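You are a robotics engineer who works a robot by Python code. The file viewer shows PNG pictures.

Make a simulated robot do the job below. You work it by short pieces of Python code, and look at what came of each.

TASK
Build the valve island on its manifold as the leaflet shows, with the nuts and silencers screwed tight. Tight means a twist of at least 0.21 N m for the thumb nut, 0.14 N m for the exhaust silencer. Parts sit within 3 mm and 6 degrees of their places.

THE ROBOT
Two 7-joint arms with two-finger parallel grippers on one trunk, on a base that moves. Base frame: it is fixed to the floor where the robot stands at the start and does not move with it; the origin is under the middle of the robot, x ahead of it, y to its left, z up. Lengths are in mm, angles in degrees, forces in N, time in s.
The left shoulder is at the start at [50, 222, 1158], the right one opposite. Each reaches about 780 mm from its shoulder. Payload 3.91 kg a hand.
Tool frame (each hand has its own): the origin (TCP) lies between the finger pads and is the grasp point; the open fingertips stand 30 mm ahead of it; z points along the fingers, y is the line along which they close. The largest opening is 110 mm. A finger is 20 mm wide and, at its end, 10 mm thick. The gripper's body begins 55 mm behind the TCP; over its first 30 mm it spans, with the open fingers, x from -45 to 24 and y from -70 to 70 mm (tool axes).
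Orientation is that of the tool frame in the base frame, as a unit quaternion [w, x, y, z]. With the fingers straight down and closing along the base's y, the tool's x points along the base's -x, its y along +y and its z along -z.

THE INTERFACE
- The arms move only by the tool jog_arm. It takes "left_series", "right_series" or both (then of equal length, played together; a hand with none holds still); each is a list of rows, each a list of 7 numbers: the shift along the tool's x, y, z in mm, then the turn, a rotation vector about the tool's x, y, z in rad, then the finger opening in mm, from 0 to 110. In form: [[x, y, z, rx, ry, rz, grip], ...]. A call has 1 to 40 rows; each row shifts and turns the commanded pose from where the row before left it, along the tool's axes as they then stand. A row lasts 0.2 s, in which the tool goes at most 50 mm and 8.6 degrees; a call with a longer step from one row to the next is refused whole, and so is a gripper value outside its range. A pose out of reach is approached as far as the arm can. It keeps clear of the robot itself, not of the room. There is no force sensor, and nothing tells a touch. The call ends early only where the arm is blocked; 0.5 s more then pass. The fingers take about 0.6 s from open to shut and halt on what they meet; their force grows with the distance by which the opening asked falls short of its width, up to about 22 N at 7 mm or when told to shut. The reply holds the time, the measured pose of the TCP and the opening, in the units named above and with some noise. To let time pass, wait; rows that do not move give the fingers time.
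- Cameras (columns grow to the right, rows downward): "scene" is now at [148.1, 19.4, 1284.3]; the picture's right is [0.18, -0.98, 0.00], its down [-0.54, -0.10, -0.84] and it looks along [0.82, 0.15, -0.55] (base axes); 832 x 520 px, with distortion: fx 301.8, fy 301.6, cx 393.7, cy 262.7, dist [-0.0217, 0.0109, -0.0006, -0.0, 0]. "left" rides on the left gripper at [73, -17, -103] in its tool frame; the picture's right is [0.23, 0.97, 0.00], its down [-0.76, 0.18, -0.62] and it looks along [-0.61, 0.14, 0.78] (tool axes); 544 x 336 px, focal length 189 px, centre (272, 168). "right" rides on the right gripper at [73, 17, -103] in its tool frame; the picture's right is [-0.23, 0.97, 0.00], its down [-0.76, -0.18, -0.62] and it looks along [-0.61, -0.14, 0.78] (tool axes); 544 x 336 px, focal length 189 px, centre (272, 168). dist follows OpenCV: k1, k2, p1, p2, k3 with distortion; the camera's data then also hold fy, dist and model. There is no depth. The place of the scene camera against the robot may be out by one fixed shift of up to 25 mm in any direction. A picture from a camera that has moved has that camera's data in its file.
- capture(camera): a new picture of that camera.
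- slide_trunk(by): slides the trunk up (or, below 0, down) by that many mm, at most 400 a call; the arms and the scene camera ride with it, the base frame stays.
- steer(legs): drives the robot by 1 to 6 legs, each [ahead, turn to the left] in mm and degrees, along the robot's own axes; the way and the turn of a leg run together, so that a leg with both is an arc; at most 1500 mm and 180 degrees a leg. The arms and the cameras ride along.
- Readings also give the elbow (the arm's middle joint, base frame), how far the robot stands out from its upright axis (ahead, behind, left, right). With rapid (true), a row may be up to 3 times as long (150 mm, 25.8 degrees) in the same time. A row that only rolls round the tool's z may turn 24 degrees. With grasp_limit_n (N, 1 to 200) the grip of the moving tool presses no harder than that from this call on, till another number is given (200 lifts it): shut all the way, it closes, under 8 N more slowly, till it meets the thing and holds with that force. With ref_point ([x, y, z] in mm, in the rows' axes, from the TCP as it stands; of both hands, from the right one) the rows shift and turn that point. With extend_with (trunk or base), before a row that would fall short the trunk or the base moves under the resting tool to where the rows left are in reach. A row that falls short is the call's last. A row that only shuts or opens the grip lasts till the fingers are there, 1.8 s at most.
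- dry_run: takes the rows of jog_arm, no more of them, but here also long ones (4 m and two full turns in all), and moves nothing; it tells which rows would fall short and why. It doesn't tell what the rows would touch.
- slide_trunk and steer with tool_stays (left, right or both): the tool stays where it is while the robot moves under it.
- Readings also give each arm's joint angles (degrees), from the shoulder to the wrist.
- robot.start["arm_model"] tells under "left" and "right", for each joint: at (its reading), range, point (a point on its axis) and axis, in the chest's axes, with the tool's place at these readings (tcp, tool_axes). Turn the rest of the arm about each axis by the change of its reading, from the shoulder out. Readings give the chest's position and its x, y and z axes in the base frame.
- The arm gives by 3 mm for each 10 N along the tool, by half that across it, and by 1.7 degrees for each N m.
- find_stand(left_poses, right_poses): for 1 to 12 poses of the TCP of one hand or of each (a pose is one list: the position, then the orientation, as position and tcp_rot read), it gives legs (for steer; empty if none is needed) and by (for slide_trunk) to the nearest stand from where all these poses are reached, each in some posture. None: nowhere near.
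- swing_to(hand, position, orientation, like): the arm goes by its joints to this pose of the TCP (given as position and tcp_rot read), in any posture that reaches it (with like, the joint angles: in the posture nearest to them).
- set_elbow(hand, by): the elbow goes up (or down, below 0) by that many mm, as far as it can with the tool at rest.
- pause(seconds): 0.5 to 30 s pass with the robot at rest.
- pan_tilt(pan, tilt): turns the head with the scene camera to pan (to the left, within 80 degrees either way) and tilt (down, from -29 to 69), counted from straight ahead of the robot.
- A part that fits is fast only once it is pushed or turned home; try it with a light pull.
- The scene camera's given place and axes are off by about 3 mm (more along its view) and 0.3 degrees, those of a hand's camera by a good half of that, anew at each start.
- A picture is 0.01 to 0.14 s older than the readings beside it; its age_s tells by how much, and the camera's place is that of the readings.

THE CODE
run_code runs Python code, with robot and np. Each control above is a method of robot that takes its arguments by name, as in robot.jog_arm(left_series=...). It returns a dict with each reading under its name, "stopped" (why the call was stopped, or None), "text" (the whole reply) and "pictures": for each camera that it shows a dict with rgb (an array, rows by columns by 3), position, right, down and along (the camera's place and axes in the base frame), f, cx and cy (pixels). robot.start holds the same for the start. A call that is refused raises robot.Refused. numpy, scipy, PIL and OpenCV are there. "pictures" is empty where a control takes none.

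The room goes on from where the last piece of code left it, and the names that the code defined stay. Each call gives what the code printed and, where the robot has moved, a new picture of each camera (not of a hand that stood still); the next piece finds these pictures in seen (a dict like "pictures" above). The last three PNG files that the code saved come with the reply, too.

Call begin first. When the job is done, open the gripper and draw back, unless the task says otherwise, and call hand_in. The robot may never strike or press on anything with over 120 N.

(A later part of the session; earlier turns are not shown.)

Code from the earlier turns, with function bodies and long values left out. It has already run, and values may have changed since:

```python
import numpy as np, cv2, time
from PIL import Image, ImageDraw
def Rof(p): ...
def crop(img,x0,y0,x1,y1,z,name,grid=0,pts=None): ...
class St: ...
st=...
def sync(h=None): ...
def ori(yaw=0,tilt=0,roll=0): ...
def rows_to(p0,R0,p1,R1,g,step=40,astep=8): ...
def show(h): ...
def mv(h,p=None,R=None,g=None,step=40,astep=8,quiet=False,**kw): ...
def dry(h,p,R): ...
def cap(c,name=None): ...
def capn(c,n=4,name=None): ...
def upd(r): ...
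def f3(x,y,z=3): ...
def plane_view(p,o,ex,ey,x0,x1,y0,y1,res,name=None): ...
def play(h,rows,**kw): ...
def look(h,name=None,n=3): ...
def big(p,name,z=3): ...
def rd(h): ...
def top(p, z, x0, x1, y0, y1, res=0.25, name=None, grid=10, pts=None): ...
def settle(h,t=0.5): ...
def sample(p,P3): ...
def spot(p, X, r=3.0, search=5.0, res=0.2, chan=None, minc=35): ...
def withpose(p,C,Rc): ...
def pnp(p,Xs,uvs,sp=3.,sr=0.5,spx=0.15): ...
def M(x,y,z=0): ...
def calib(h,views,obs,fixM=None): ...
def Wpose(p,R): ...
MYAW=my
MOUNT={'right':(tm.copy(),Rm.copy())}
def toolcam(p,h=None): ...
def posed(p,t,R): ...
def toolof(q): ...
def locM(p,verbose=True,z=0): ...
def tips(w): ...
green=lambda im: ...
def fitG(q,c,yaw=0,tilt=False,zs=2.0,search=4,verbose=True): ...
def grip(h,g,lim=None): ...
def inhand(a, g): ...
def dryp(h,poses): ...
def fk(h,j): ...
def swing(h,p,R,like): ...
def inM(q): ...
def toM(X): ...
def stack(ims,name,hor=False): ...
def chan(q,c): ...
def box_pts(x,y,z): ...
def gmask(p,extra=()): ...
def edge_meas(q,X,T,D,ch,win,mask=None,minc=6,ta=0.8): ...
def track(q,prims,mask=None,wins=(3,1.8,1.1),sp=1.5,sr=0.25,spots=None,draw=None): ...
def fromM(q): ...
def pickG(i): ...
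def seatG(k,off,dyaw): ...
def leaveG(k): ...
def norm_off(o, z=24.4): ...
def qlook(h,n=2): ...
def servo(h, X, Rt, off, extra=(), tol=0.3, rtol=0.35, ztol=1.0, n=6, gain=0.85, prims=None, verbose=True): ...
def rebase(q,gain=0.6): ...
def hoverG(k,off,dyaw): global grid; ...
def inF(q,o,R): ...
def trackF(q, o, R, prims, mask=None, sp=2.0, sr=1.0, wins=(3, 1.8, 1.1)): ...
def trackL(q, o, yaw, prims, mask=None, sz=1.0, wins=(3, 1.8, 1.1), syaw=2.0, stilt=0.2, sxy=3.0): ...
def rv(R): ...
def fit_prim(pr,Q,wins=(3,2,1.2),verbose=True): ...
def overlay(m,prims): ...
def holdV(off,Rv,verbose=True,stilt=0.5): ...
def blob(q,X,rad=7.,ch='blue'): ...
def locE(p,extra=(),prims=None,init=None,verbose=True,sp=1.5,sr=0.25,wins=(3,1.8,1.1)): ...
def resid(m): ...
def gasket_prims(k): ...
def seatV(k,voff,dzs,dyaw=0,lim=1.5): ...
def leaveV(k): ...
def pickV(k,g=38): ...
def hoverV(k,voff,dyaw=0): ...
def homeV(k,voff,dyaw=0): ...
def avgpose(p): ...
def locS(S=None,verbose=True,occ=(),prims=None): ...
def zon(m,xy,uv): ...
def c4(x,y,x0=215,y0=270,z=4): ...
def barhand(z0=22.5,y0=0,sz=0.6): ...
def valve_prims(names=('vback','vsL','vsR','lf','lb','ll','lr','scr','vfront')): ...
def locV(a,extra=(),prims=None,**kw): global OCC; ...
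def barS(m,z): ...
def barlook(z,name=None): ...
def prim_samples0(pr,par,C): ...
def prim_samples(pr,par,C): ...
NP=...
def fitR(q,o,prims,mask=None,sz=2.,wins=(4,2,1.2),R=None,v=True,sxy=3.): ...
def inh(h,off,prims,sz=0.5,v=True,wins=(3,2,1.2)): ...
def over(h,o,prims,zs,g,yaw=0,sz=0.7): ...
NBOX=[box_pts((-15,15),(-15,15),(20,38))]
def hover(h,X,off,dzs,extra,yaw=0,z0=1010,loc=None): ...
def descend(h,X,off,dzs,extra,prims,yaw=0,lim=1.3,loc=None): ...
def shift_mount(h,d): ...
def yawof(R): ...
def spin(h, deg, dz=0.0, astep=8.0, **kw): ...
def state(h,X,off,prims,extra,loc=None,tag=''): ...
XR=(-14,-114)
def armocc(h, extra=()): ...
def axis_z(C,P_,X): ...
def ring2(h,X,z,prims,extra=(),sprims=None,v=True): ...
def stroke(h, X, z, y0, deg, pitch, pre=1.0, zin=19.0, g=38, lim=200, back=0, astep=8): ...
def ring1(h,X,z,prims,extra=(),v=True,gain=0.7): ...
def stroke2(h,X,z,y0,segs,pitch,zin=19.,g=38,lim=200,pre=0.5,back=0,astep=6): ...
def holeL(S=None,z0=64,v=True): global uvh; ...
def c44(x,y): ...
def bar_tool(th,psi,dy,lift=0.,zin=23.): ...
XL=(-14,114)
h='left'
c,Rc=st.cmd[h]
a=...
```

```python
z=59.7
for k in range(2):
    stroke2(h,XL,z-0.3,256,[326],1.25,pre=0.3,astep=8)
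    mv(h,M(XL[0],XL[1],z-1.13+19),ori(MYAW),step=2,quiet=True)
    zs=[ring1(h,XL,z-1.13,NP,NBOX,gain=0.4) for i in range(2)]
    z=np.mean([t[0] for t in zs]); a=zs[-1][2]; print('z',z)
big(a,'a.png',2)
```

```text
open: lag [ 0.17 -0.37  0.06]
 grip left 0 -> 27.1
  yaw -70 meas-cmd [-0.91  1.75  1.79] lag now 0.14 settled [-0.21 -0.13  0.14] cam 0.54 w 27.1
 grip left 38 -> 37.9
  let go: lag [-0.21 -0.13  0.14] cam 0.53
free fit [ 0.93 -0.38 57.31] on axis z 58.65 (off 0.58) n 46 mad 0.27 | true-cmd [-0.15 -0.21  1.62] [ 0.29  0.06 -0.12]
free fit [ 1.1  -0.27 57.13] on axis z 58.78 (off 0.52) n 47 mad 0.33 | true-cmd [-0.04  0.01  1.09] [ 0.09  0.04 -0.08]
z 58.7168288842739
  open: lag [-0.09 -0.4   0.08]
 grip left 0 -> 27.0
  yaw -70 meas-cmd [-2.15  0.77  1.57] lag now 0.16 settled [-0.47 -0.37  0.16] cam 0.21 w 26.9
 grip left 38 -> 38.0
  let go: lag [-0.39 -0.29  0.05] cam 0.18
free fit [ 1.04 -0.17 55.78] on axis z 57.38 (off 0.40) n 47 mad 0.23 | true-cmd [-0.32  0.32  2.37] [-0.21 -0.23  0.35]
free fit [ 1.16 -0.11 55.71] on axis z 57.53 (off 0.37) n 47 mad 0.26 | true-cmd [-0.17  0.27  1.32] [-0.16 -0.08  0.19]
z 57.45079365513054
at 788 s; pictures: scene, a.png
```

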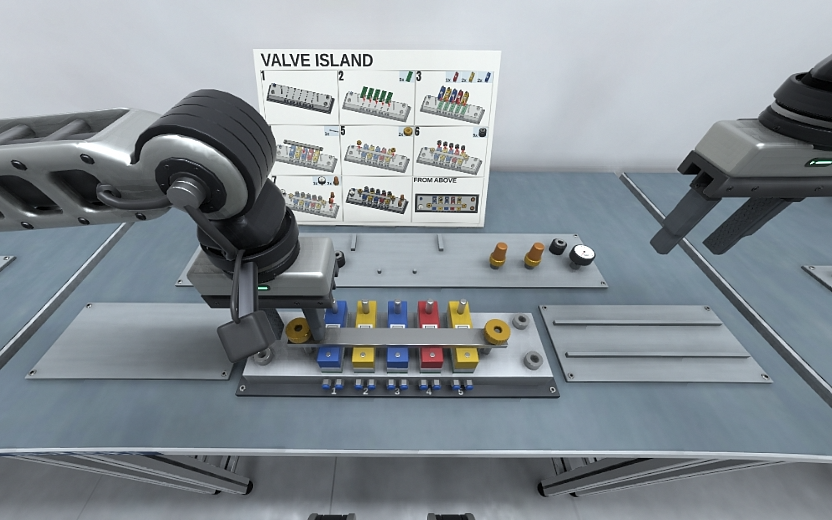

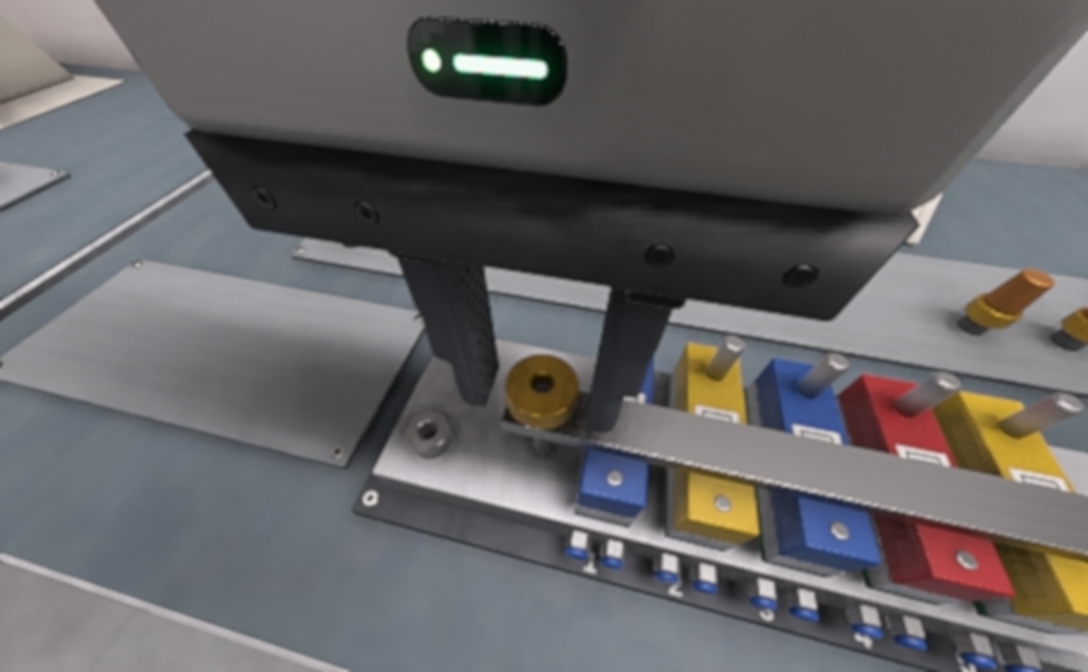

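```python
stroke2(h,XL,57.2,170,[50,40,40,40],1.25,pre=0.0,astep=6)
mv(h,M(XL[0],XL[1],56.9+19),ori(MYAW),step=2,quiet=True)
zs=[ring1(h,XL,56.9,NP,NBOX,gain=0.4) for i in range(3)]
z=np.mean([t[0] for t in zs]); a=zs[-1][2]; print('z',z)
print(dryp('right',[(M(XR[0],XR[1],120),ori(MYAW)),(M(XR[0],XR[1],76),ori(MYAW)),(M(XR[0],XR[1],76),ori(MYAW+70)),(M(XR[0],XR[1],76),ori(MYAW-45))]))
big(a,'a.png',2)
```

```text
open: lag [-0.02 -0.07  0.11]
 grip left 0 -> 26.9
  yaw 120 meas-cmd [-0.31 -0.73  1.33] lag now 0.02 settled [-0.16 -0.07  0.02] cam 0.20 w 26.9
  yaw 80 meas-cmd [-0.06 -0.6   1.37] lag now -0.33 settled [-0.2   0.04 -0.17] cam -0.04 w 26.9
  yaw 40 meas-cmd [ 0.2  -0.78  1.31] lag now 0.06 settled [-0.08  0.08  0.06] cam 0.29 w 26.9
  yaw 0 meas-cmd [ 0.02 -1.04  1.35] lag now -0.10 settled [-0.03 -0.31 -0.1 ] cam 0.06 w 26.9
 grip left 38 -> 38.2
  let go: lag [-0.21  0.06 -0.22] cam 0.08
free fit [ 1.2  -0.1  54.85] on axis z 56.73 (off 0.37) n 47 mad 0.25 | true-cmd [-0.42 -0.15  1.1 ] [-0.31  0.11 -0.01]
free fit [ 1.07 -0.04 55.05] on axis z 56.74 (off 0.28) n 46 mad 0.25 | true-cmd [-0.22 -0.03  0.64] [-0.23  0.09 -0.01]
free fit [ 1.11  0.02 54.91] on axis z 56.69 (off 0.22) n 47 mad 0.25 | true-cmd [-0.16  0.07  0.31] [-0.15  0.04 -0.01]
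z 56.7189902727161
(10, 'every row is in reach')
at 804 s; pictures: scene, a.png
```

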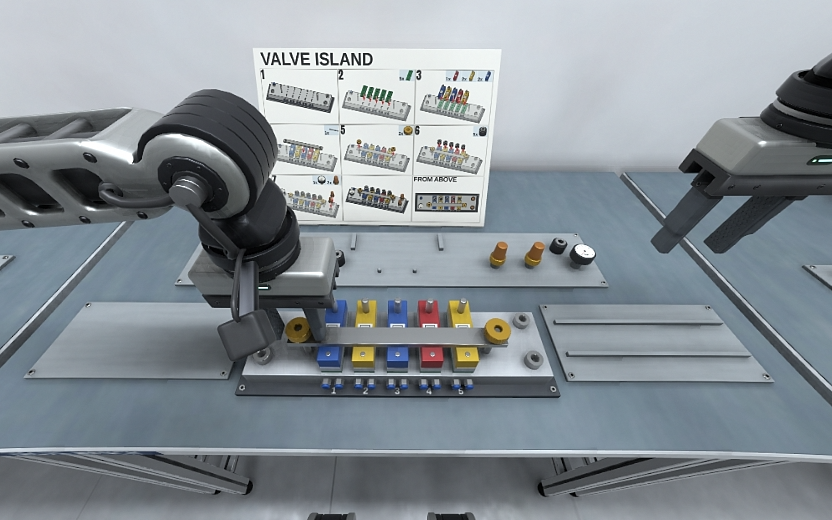

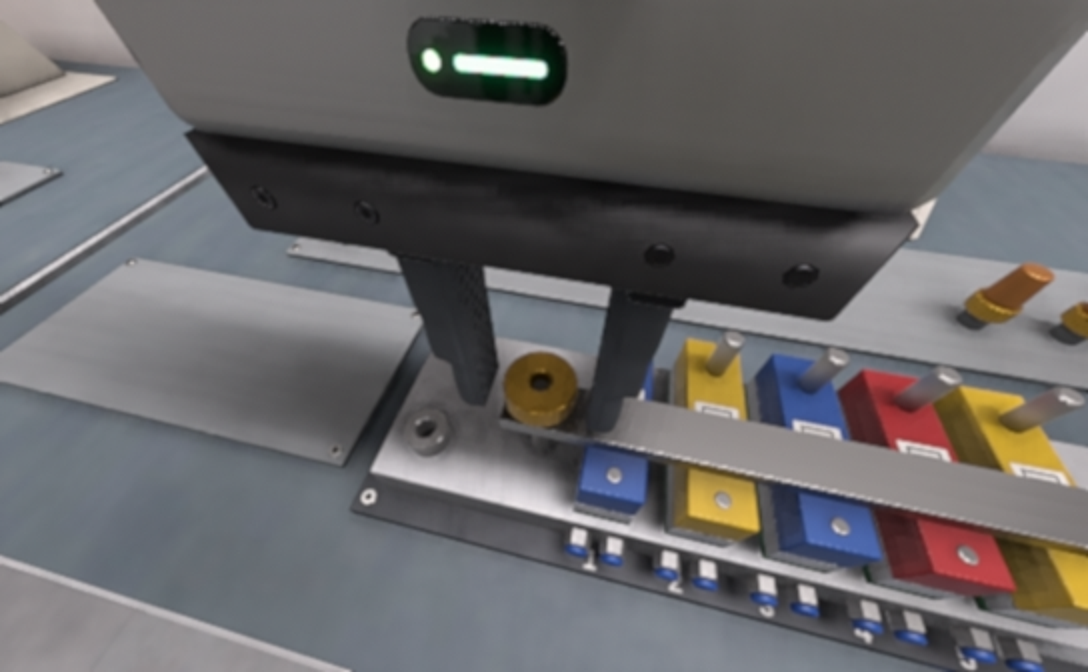

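```python
h='right'
P=M(XR[0],XR[1],0)
mv(h,[P[0],P[1],1030],ori(MYAW),g=42,step=30,quiet=True)
for dz in (105,94):
    mv(h,M(XR[0],XR[1],dz),ori(MYAW),step=10,quiet=True)
    z,q,a=ring1(h,XR,57.1,NP,NBOX,gain=0.7)
    assert abs(z-57)<1.5
mv(h,M(XR[0],XR[1],76),ori(MYAW),g=38,step=5,quiet=True)
zs=[ring1(h,XR,57.1,NP,NBOX,gain=0.4) for i in range(3)]
zR=np.mean([t[0] for t in zs]); a=zs[-1][2]; print('z',zR)
big(a,'a.png',2)
```

```text
free fit [ 0.24  0.31 56.45] on axis z 56.79 (off 0.35) n 49 mad 0.16 | true-cmd [-1.52 -0.17 -0.16] [-0.09 -0.17 -0.23]
free fit [ 0.22 -0.   56.51] on axis z 56.92 (off 0.04) n 50 mad 0.19 | true-cmd [-0.36 -0.69  0.1 ] [ 0.07  0.3  -0.2 ]
free fit [ 0.31  0.33 56.67] on axis z 57.05 (off 0.38) n 48 mad 0.30 | true-cmd [-0.05 -0.17  0.13] [-0.11  0.12  0.11]
free fit [ 0.35  0.29 56.51] on axis z 56.97 (off 0.36) n 49 mad 0.28 | true-cmd [-0.09 -0.05  0.13] [-0.08  0.03  0.07]
free fit [ 0.44  0.26 56.38] on axis z 57.00 (off 0.35) n 48 mad 0.28 | true-cmd [-0.05 -0.04  0.03] [-0.04  0.02  0.05]
z 57.006209841399176
at 811 s; pictures: scene, right, a.png
```

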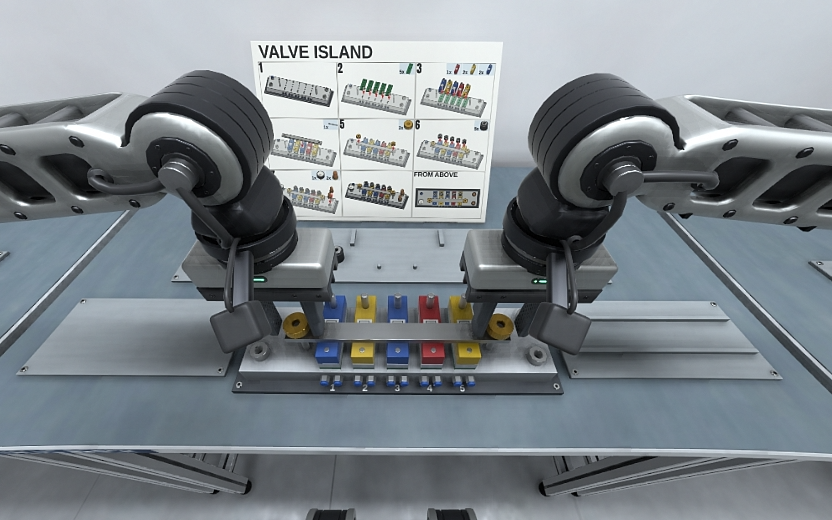

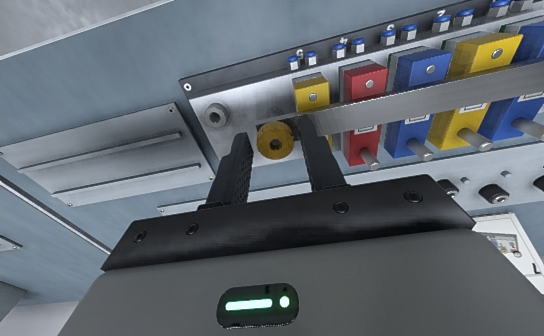

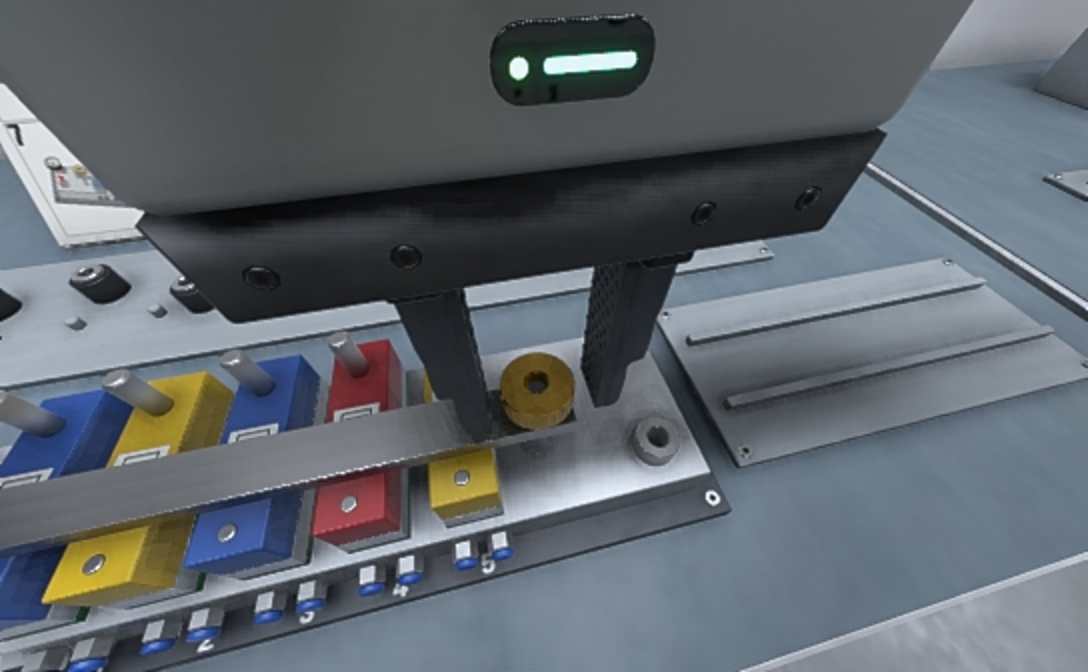

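```python
def lagv(h,extra):
    a=qlook(h,3); q=locE(a,extra,verbose=False,init=(a['tcp'],a['R'])); c,Rc=st.cmd[h]
    return rv(q['T'][1]@Rc.T)[2], rv(a['R']@Rc.T)[2], q['T'][0]-c, q['n'], a
def tight(h,X,z,y0,segs,pitch=1.25,zin=19.,g=38,lim=200,extra=NBOX,astep=5):
    # segs sum to y0, so that the stroke ends at yaw 0 where the camera measures best
    assert sum(segs)==y0
    mv(h,M(X[0],X[1],z+zin),ori(MYAW),step=3,quiet=True); settle(h)
    l=lagv(h,extra); print(h,'before: vis %.2f meas %.2f'%l[:2],l[2],l[3])
    spin(h,-y0,0,astep=12); settle(h); grip(h,0,lim); yw=y0; pics=[qlook(h,3)]
    for d in segs:
        spin(h,d,pitch*d/360,astep=astep); yw-=d; settle(h); c,Rc=st.cmd[h]; p=qlook(h,3); pics.append(p)
        print('  yaw',yw,'meas-cmd',st.meas[h][0]-c,'lag %.2f'%rv(st.meas[h][1]@Rc.T)[2],'cam %.2f'%rv(Rof(p).T@MOUNT[h][1]@Rc.T)[2],'w',st.w[h],'j7',st.j[h][6])
    l=lagv(h,extra); print('  held: vis %.2f meas %.2f'%l[:2],l[2],l[3])
    grip(h,g,200); settle(h)
    l=lagv(h,extra); print('  free: vis %.2f meas %.2f'%l[:2],l[2],l[3],'j7',st.j[h][6])
    return pics
def nutstrip(pics,name,cx=276,cy=140,r=28,z=6):
    stack([Image.fromarray(p['rgb'][cy-r:cy+r,cx-r:cx+r][::-1,::-1]).resize((2*r*z,2*r*z),Image.BICUBIC) for p in pics],name,hor=True)
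pics=tight('right',XR,57.0,60,[20,20,20])
pics2=tight('right',XR,56.8,40,[20,20])
for i in range(2): z,q,a=ring1('right',XR,56.7,NP,NBOX,gain=0.4)
nutstrip(pics+pics2,'a.png',z=4)
```

```text
right before: vis 0.13 meas 0.24 [-0.12 -0.18  0.17] 159
 grip right 0 -> 26.8
  yaw 40 meas-cmd [ 0.45 -0.25 -0.68] lag 0.28 cam 0.56 w 26.8 j7 -132.4
  yaw 20 meas-cmd [ 0.36 -0.22 -0.71] lag 0.03 cam 0.46 w 26.8 j7 -112.1
  yaw 0 meas-cmd [ 0.48 -0.15 -0.74] lag 0.11 cam 0.49 w 26.8 j7 -92.4
  held: vis 0.17 meas 0.11 [-0.18  0.68 -0.62] 163
 grip right 38 -> 37.7
  free: vis 0.22 meas 0.11 [0.68 0.02 0.28] 159 j7 -92.3
right before: vis 0.24 meas 0.24 [0.61 0.1  0.34] 160
 grip right 0 -> 26.0
  yaw 20 meas-cmd [ 0.83 -0.05 -0.18] lag 0.29 cam 0.48 w 26.0 j7 -112.2
  yaw 0 meas-cmd [ 0.77 -0.24 -0.21] lag 0.00 cam 0.57 w 26.0 j7 -92.2
  held: vis 0.08 meas 0.00 [ 0.38  0.3  -0.35] 162
 grip right 38 -> 38.4
  free: vis 0.09 meas 0.00 [ 0.42  0.3  -0.48] 159 j7 -92.2
free fit [ 0.49  0.17 55.98] on axis z 56.71 (off 0.26) n 47 mad 0.24 | true-cmd [ 0.42  0.21 -0.41] [ 0.13 -0.13  0.1 ]
free fit [ 0.52  0.13 55.91] on axis z 56.70 (off 0.24) n 46 mad 0.25 | true-cmd [ 0.25  0.09 -0.24] [ 0.09 -0.08  0.06]
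at 829 s; pictures: scene, a.png
```

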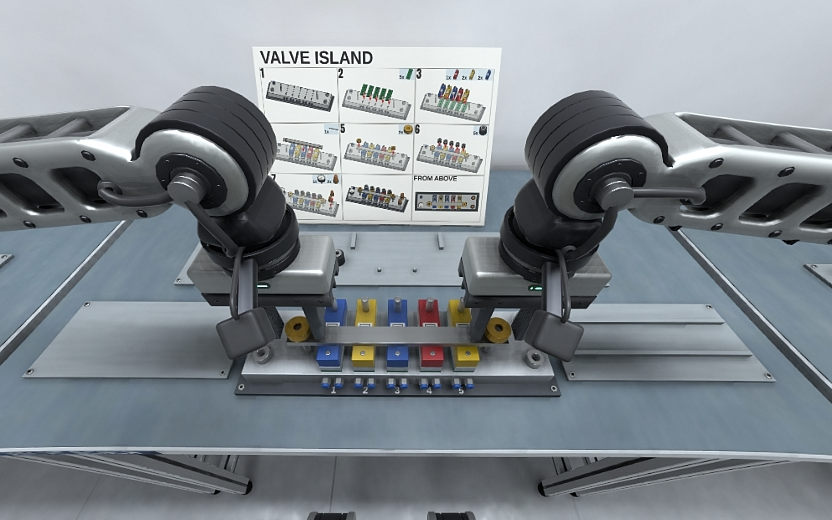

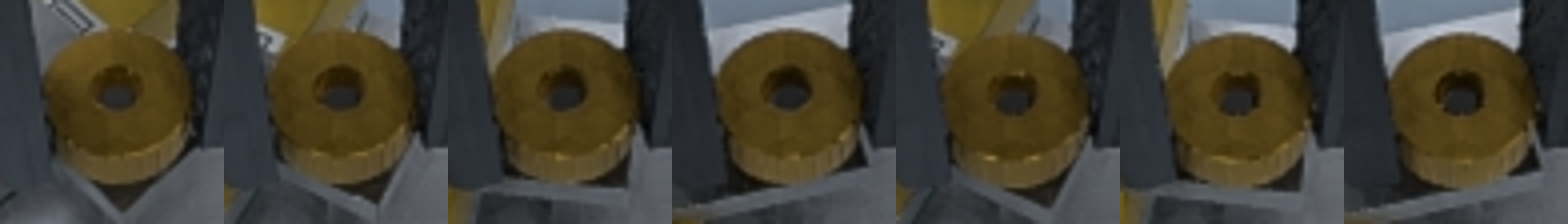

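```python
pl=tight('left',XL,56.7,40,[20,20])
pr_=tight('right',XR,56.7,40,[20,20])
pl2=tight('left',XL,56.6,40,[20,20])
pr2=tight('right',XR,56.6,40,[20,20])
for hh,X in (('left',XL),('right',XR)):
    for i in range(2): z,q,a=ring1(hh,X,56.6,NP,NBOX,gain=0.4)
nutstrip(pl+pl2,'a.png',cx=272,z=4); nutstrip(pr_+pr2,'b.png',z=4)
```

```text
left before: vis 0.02 meas 0.00 [ 0.18 -0.56  0.99] 161
 grip left 0 -> 27.3
  yaw 20 meas-cmd [ 0.66 -0.29  0.92] lag -0.07 cam 0.17 w 27.2 j7 -70.8
  yaw 0 meas-cmd [ 0.63 -0.39  0.89] lag 0.11 cam 0.21 w 27.3 j7 -90.7
  held: vis -0.12 meas 0.11 [ 0.58 -0.33  0.31] 161
 grip left 38 -> 38.1
  free: vis -0.14 meas 0.11 [0.59 1.07 0.12] 152 j7 -90.9
right before: vis 0.10 meas 0.00 [-0.66  0.35  0.68] 161
 grip right 0 -> 26.1
  yaw 20 meas-cmd [ 0.13 -1.3   0.92] lag -0.18 cam 0.25 w 26.1 j7 -111.8
  yaw 0 meas-cmd [ 0.16 -1.2   0.99] lag -0.11 cam 0.30 w 26.1 j7 -91.9
  held: vis -0.04 meas -0.11 [-0.21  0.3   0.93] 164
 grip right 38 -> 38.3
  free: vis -0.05 meas -0.11 [-0.19  0.33  0.91] 161 j7 -91.9
left before: vis -0.16 meas 0.11 [ 0.6   1.22 -0.01] 151
 grip left 0 -> 26.8
  yaw 20 meas-cmd [-1.07  0.55  0.02] lag -0.07 cam 0.16 w 26.8 j7 -70.6
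  yaw 0 meas-cmd [-1.07  0.55 -0.01] lag -0.11 cam 0.08 w 26.8 j7 -90.7
  held: vis -0.16 meas -0.11 [ 0.53 -0.26  0.47] 161
 grip left 38 -> 37.8
  free: vis -0.18 meas -0.11 [ 0.58 -0.33  0.27] 156 j7 -90.7
right before: vis -0.05 meas -0.11 [-0.22  0.36  0.9 ] 161
 grip right 0 -> 26.5
  yaw 20 meas-cmd [ 0.03 -1.27  0.92] lag 0.03 cam 0.42 w 26.3 j7 -112.0
  yaw 0 meas-cmd [ 0.03 -1.27  0.89] lag 0.11 cam 0.41 w 26.3 j7 -92.0
  held: vis 0.07 meas 0.11 [-0.27  0.53  0.82] 163
 grip right 38 -> 38.2
  free: vis 0.08 meas 0.11 [-0.31  0.49  0.84] 163 j7 -92.0
free fit [ 1.47 -0.09 54.4 ] on axis z 56.69 (off 0.44) n 46 mad 0.26 | true-cmd [ 0.57 -0.38  0.28] [ 0.14 -0.   -0.17]
free fit [ 1.2  -0.14 54.74] on axis z 56.58 (off 0.42) n 45 mad 0.27 | true-cmd [ 0.32 -0.24  0.18] [ 0.09 -0.01 -0.1 ]
free fit [ 0.52  0.32 55.76] on axis z 56.48 (off 0.42) n 48 mad 0.21 | true-cmd [-0.31  0.38  0.9 ] [0.04 0.13 0.09]
free fit [ 0.5   0.34 55.82] on axis z 56.50 (off 0.44) n 47 mad 0.20 | true-cmd [-0.15  0.25  0.51] [0.01 0.11 0.05]
at 861 s; pictures: scene, a.png, b.png
```

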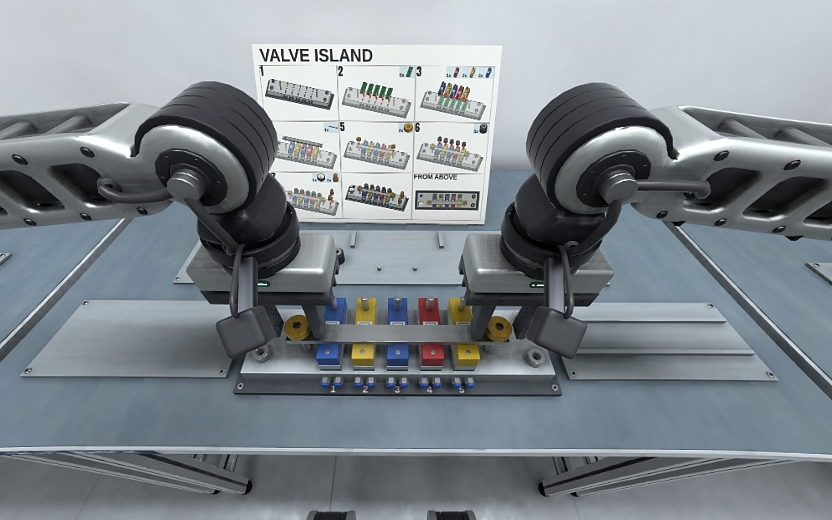

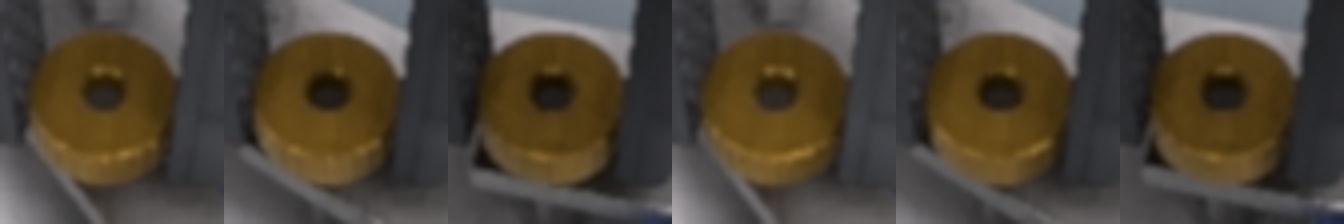

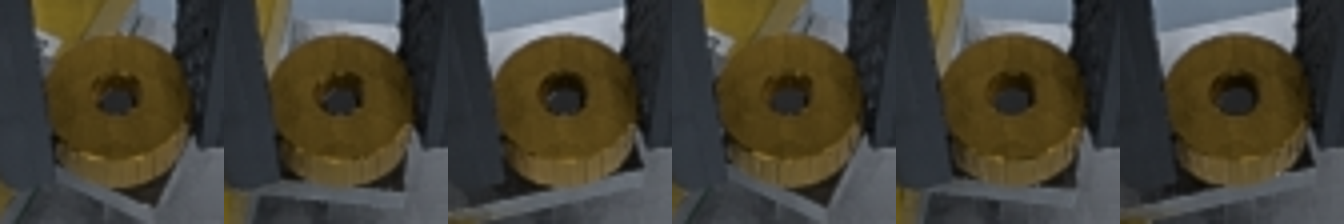

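```python
PL=[];PR_=[]
for k in range(2):
    PL+=tight('left',XL,56.5,45,[15,15,15])
    PR_+=tight('right',XR,56.4,45,[15,15,15])
for hh,X in (('left',XL),('right',XR)):
    for i in range(2): z,q,a=ring1(hh,X,56.4,NP,NBOX,gain=0.4)
nutstrip(PL,'a.png',cx=272,z=4); nutstrip(PR_,'b.png',z=4)
```

```text
left before: vis -0.19 meas -0.11 [0.38 0.87 0.32] 159
 grip left 0 -> 26.4
  yaw 30 meas-cmd [-0.23 -0.13  0.01] lag 0.23 cam 0.50 w 26.4 j7 -60.6
  yaw 15 meas-cmd [-0.23 -0.13 -0.04] lag 0.36 cam 0.48 w 26.4 j7 -75.5
  yaw 0 meas-cmd [-0.29 -0.    0.01] lag 0.24 cam 0.42 w 26.4 j7 -90.5
  held: vis 0.11 meas 0.24 [ 0.02 -0.24 -0.07] 161
 grip left 38 -> 38.1
  free: vis 0.12 meas 0.24 [ 0.02  0.67 -0.16] 155 j7 -90.6
right before: vis 0.07 meas 0.11 [-0.28  0.4  -0.2 ] 164
 grip right 0 -> 26.9
  yaw 30 meas-cmd [-0.14 -0.48 -0.49] lag 0.08 cam 0.40 w 26.4 j7 -122.2
  yaw 15 meas-cmd [-0.12 -0.39 -0.44] lag 0.25 cam 0.48 w 26.4 j7 -107.1
  yaw 0 meas-cmd [-0.82  0.04  0.11] lag 0.11 cam 0.55 w 26.4 j7 -92.1
  held: vis 0.17 meas 0.11 [-0.4   0.61 -0.21] 162
 grip right 38 -> 38.2
  free: vis 0.16 meas 0.11 [-0.25  0.59 -0.28] 160 j7 -92.1
left before: vis 0.10 meas 0.24 [ 0.07  0.85 -0.33] 155
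 grip left 0 -> 26.5
  yaw 30 meas-cmd [-0.04 -1.23  1.01] lag 0.34 cam 0.45 w 26.4 j7 -60.6
  yaw 15 meas-cmd [0.56 0.05 0.16] lag 0.50 cam 0.62 w 26.4 j7 -75.4
  yaw 0 meas-cmd [ 0.53 -0.04  0.11] lag 0.24 cam 0.38 w 26.4 j7 -90.5
  held: vis 0.13 meas 0.24 [0.77 0.17 0.61] 158
 grip left 38 -> 38.1
  free: vis 0.14 meas 0.11 [-0.04  0.23  0.38] 157 j7 -90.5
right before: vis 0.15 meas 0.11 [-0.21  0.64 -0.35] 160
 grip right 0 -> 26.8
  yaw 30 meas-cmd [-1.71  0.2  -0.29] lag 0.08 cam 0.51 w 25.8 j7 -122.1
  yaw 15 meas-cmd [-1.75  0.42 -0.24] lag 0.14 cam 0.50 w 25.8 j7 -107.0
  yaw 0 meas-cmd [-1.72  0.52 -0.19] lag 0.11 cam 0.43 w 25.8 j7 -92.1
  held: vis 0.06 meas 0.11 [-1.07  0.42 -0.11] 164
 grip right 38 -> 38.0
  free: vis -0.03 meas -0.11 [-0.97 -0.37 -0.24] 159 j7 -92.2
free fit [ 1.47  0.04 54.17] on axis z 56.50 (off 0.29) n 50 mad 0.23 | true-cmd [-0.08  0.39  0.34] [-0.04 -0.16  0.13]
free fit [ 1.43  0.   54.23] on axis z 56.49 (off 0.32) n 50 mad 0.21 | true-cmd [-0.01  0.19  0.15] [ 0.   -0.08  0.08]
free fit [ 0.18  0.38 56.03] on axis z 56.20 (off 0.41) n 49 mad 0.22 | true-cmd [-1.   -0.47 -0.21] [-0.12  0.12  0.02]
free fit [ 0.15  0.37 56.04] on axis z 56.17 (off 0.39) n 49 mad 0.20 | true-cmd [-0.61 -0.34 -0.11] [-0.05  0.06  0.01]
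at 898 s; pictures: scene, a.png, b.png
```

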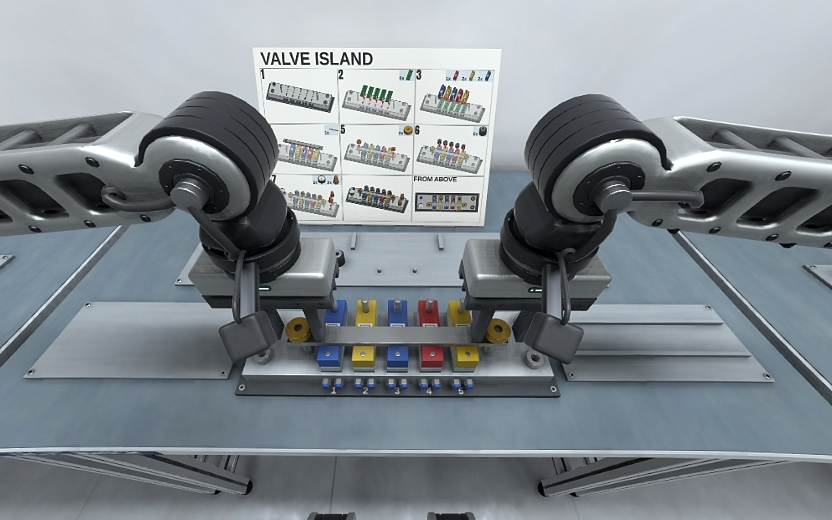

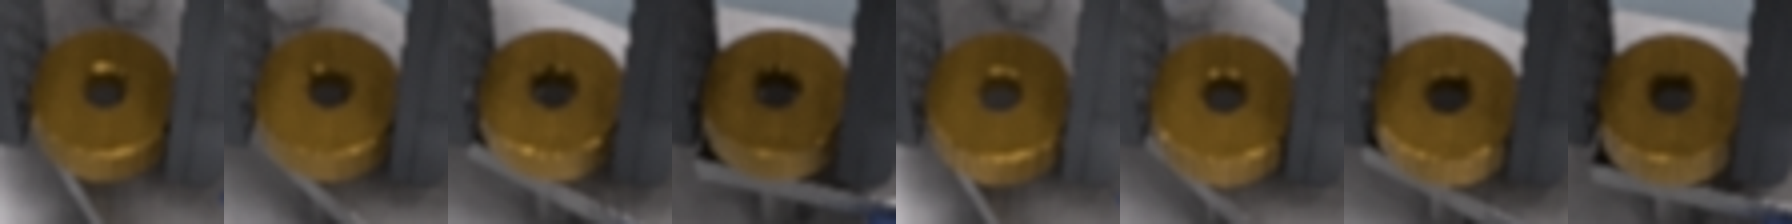

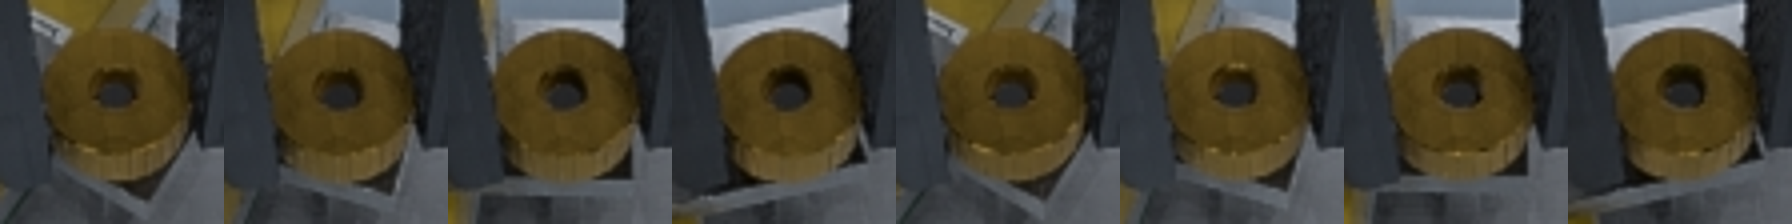

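```python
def enh(p,cx,cy,r=24,z=8):
    g=p['rgb'][cy-r:cy+r,cx-r:cx+r].astype(np.float32)[::-1,::-1]
    g=g[...,0]*0.55+g[...,1]*0.45
    g=cv2.resize(g,None,fx=z,fy=z,interpolation=cv2.INTER_CUBIC)
    hp=g-cv2.GaussianBlur(g,(0,0),2.0*z)
    return np.repeat(np.clip(128+hp*14,0,255).astype(np.uint8)[...,None],3,2)
r1=np.hstack([enh(p,275,141) for p in PR_[:4]]); r2=np.hstack([enh(p,275,141) for p in PR_[4:]])
stack([r1,r2],'a.png')
r1=np.hstack([enh(p,273,141) for p in PL[:4]]); r2=np.hstack([enh(p,273,141) for p in PL[4:]])
stack([r1,r2],'b.png')
```

```text
at 898 s; pictures: a.png, b.png
```

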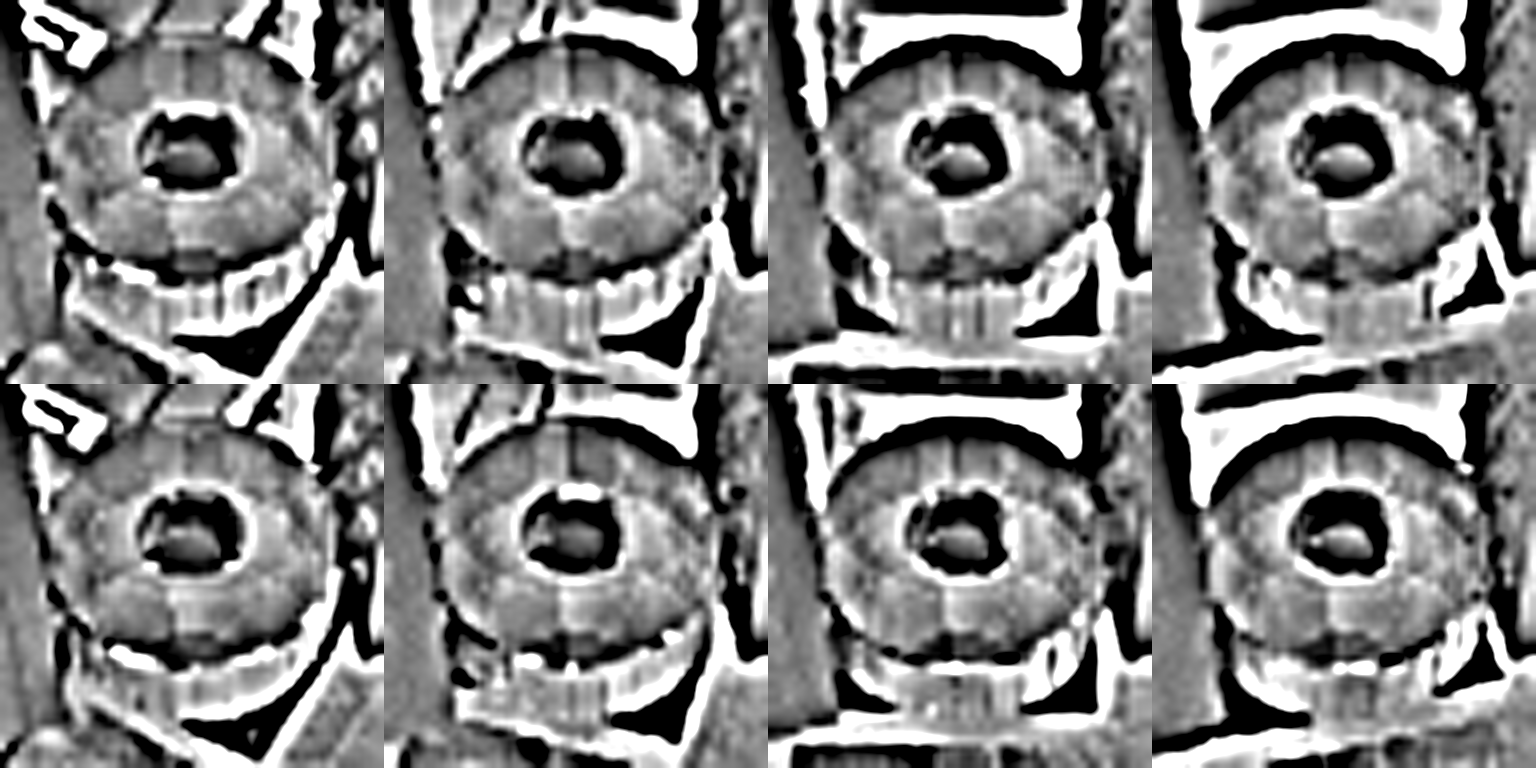

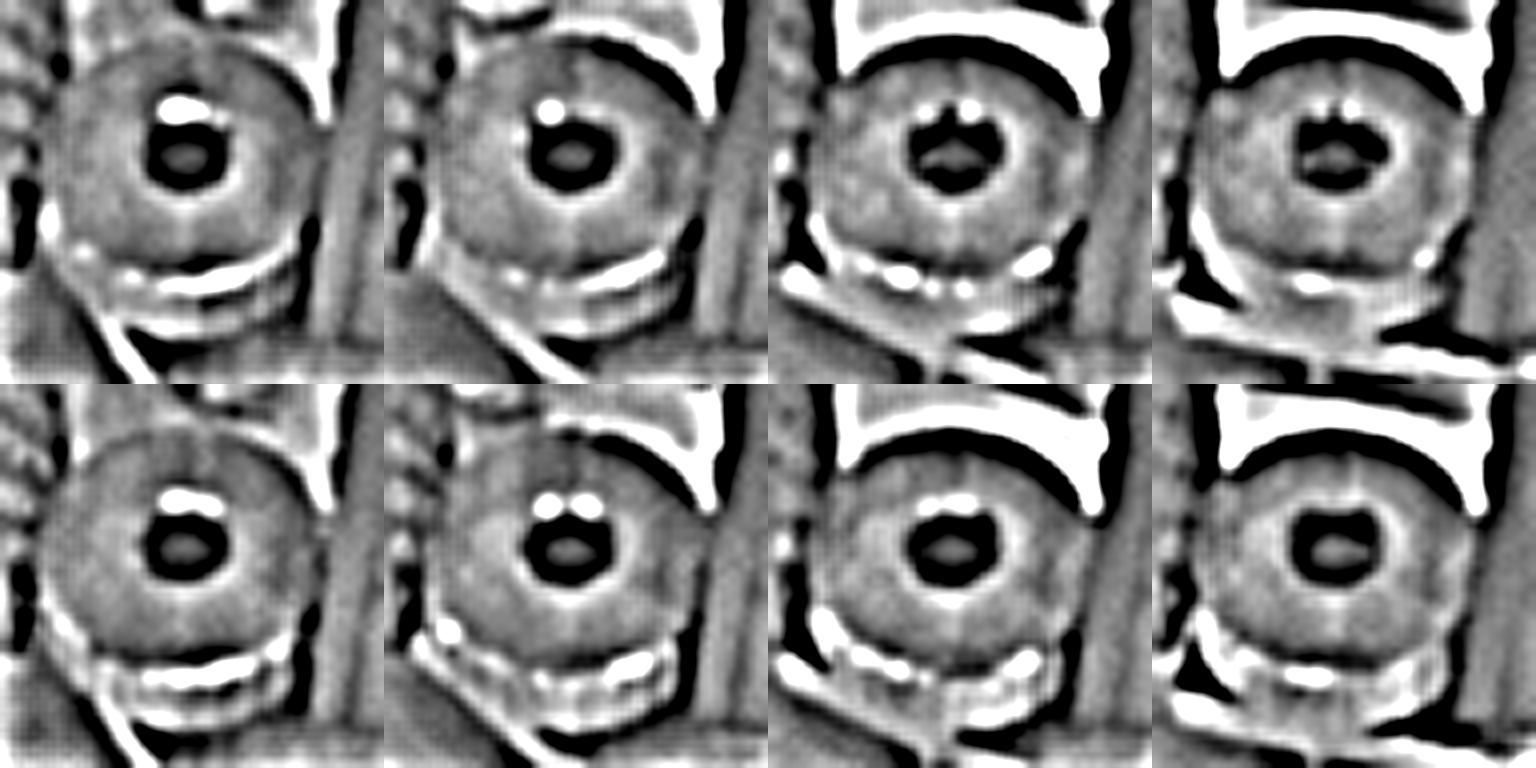

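```python
def zmeas(h,X,z0,n=3,prims=NP,extra=NBOX):
    zs=[]
    for i in range(n):
        z,q,a=ring1(h,X,z0,prims,extra,v=False,gain=0.3); zs.append(z)
    return np.round(zs,2)
def tight2(h,X,z,y0,deg,pitch=1.25,zin=19.,g=38,lim=200,astep=5):
    mv(h,M(X[0],X[1],z+zin),ori(MYAW),step=3,quiet=True)
    spin(h,-y0,0,astep=12); settle(h); j0=st.j[h][6]; grip(h,0,lim); w0=st.w[h]
    spin(h,deg,pitch*deg/360,astep=astep); c,Rc=st.cmd[h]
    print('  ',h,'lag %.2f'%rv(st.meas[h][1]@Rc.T)[2],'dj7 %.1f'%(st.j[h][6]-j0),'meas-cmd',st.meas[h][0]-c,'w',w0,st.w[h])
    grip(h,g,200); spin(h,y0-deg,0,astep=12)
for k in range(3):
    tight2('left',XL,56.4,40,80); print('L',zmeas('left',XL,56.3))
    tight2('right',XR,56.1,40,80); print('R',zmeas('right',XR,56.1))
```

```text
grip left 0 -> 26.4
   left lag 0.02 dj7 -79.9 meas-cmd [-0.35 -0.19  1.63] w 26.4 26.1
 grip left 38 -> 37.8
L [56.39 56.41 56.48]
 grip right 0 -> 26.3
   right lag 0.83 dj7 78.6 meas-cmd [ 0.83 -0.05  0.73] w 26.3 26.3
 grip right 38 -> 38.1
R [56.22 56.23 56.26]
 grip left 0 -> 27.0
   left lag 0.61 dj7 -79.3 meas-cmd [-0.92  1.03  1.03] w 27.0 25.9
 grip left 38 -> 38.1
L [56.57 56.45 56.48]
 grip right 0 -> 26.7
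   right lag 0.38 dj7 79.4 meas-cmd [0.66 0.11 0.63] w 26.7 26.3
 grip right 38 -> 38.2
R [56.33 56.35 56.39]
 grip left 0 -> 26.7
   left lag 0.25 dj7 -79.5 meas-cmd [-1.52 -0.25  0.13] w 26.7 27.2
 grip left 38 -> 38.1
L [56.04 56.04 56.12]
 grip right 0 -> 27.0
   right lag 0.38 dj7 79.7 meas-cmd [1.08 0.08 0.13] w 27.0 26.3
 grip right 38 -> 37.9
R [56.39 56.16 56.17]
at 955 s; pictures: scene
```

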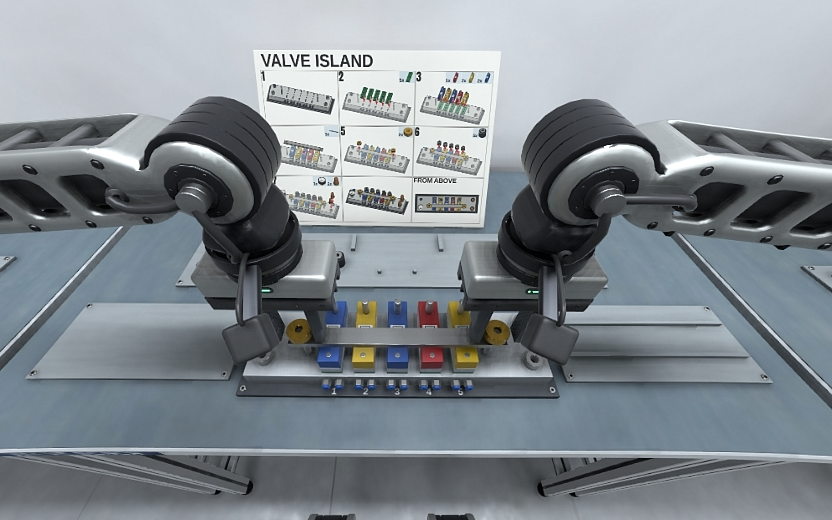

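```python
def probe(h,X,z,y0,n,d=5,zin=19.,g=38,lim=200,pitch=0.,pics=False):
    mv(h,M(X[0],X[1],z+zin),ori(MYAW),step=3,quiet=True)
    spin(h,-y0-4,0,astep=12); spin(h,4,0); settle(h); c,Rc=st.cmd[h]; j0=st.j[h][6]; sg=1 if h=='right' else -1
    l0=rv(st.meas[h][1]@Rc.T)[2]; grip(h,0,lim); L=[]; P=[]
    for i in range(n):
        spin(h,d,pitch*d/360,astep=d); c,Rc=st.cmd[h]
        L.append((rv(st.meas[h][1]@Rc.T)[2],(i+1)*d-sg*(st.j[h][6]-j0),st.w[h]))
        if pics: P.append(qlook(h,1))
    L=np.array(L); print(h,'open lag %.2f'%l0); print(' lag',np.round(L[:,0],2)); print(' j7 ',np.round(L[:,1],1)); print(' w  ',L[:,2])
    grip(h,g,200); c,Rc=st.cmd[h]; print(' after: %.2f %.1f'%(rv(st.meas[h][1]@Rc.T)[2],n*d-sg*(st.j[h][6]-j0)))
    spin(h,y0-n*d,0,astep=12)
    return L,P
Lr,Pr=probe('right',XR,56.2,35,14,pics=True); print('R',zmeas('right',XR,56.1))
Ll,Pl=probe('left',XL,56.2,35,14,pics=True); print('L',zmeas('left',XL,56.2))
def side(p,cx,cy,z=8):
    g=p['rgb'][cy-22:cy+2,cx-22:cx+22][::-1,::-1]
    return cv2.resize(np.clip(g.astype(float)*1.6,0,255).astype(np.uint8),None,fx=z,fy=z,interpolation=cv2.INTER_CUBIC)
stack([np.hstack([side(p,275,139) for p in Pr[i:i+4]]) for i in (0,4,8)],'a.png')
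```

```text
grip right 0 -> 26.2
right open lag 0.36
 lag [0.85 0.87 0.4  0.72 0.38 0.46 0.11 0.38 0.9  0.51 0.7  0.54 0.35 0.5 ]
 j7  [ 0.5  0.6  0.2  0.3  0.   0.1 -0.2  0.   0.3  0.2  0.4  0.4  0.2  0.4]
 w   [26.2 26.3 27.  27.2 27.4 27.3 26.7 26.4 26.5 26.6 27.1 27.3 27.1 27.1]
 grip right 38 -> 38.0
 after: -0.08 -0.1
R [56.14 56.33 56.27]
 grip left 0 -> 27.0
left open lag 0.41
 lag [0.49 0.65 0.29 0.25 0.97 0.71 0.36 0.27 0.56 0.28 0.24 0.88 0.93 0.62]
 j7  [ 0.   0.2 -0.1 -0.2  0.5  0.3 -0.1 -0.2  0.1 -0.2 -0.3  0.4  0.4  0.1]
 w   [27.2 27.1 26.9 26.2 26.2 26.8 27.  27.4 27.4 26.7 26.5 26.4 26.8 27.1]
 grip left 38 -> 37.9
 after: 0.15 -0.4
L [55.96 56.15 56.03]
at 983 s; pictures: scene, a.png
```

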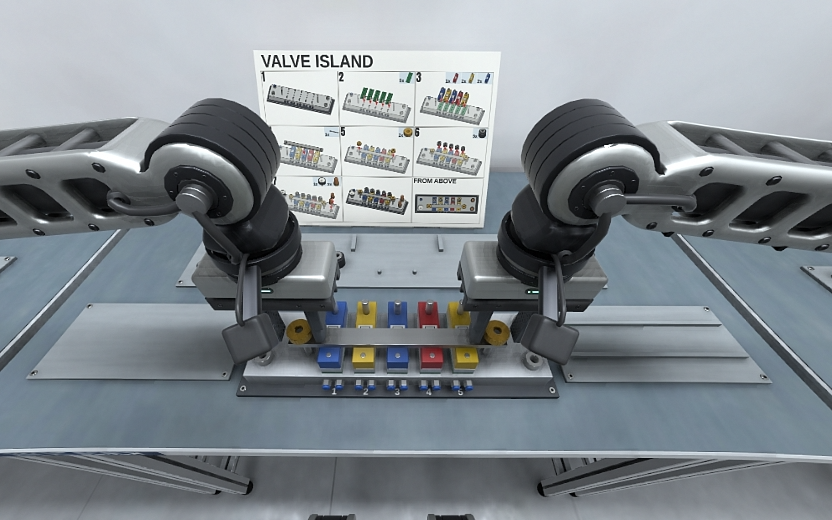

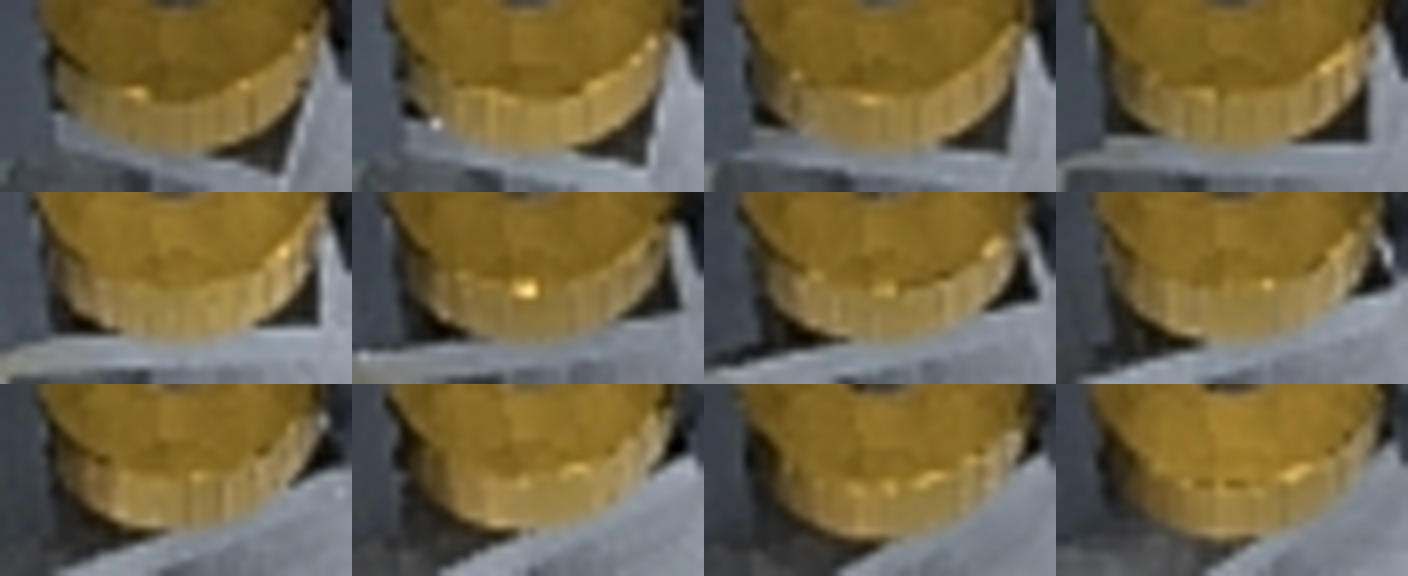

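```python
for hh,X in (('left',XL),('right',XR)):
    mv(hh,M(X[0],X[1],130),ori(MYAW),g=42,step=12,quiet=True)
mv('left',[480,330,1050],ori(0),g=44,step=30,quiet=True)
mv('right',[480,-330,1050],ori(0),g=44,step=30,quiet=True)
settle('left')
S=capn('scene',5)
crop(S,150,215,620,405,3.4,'a.png')
crop(S,250,40,510,230,6,'b.png')
```

```text
at 990 s; pictures: scene, right, left, a.png, b.png
```

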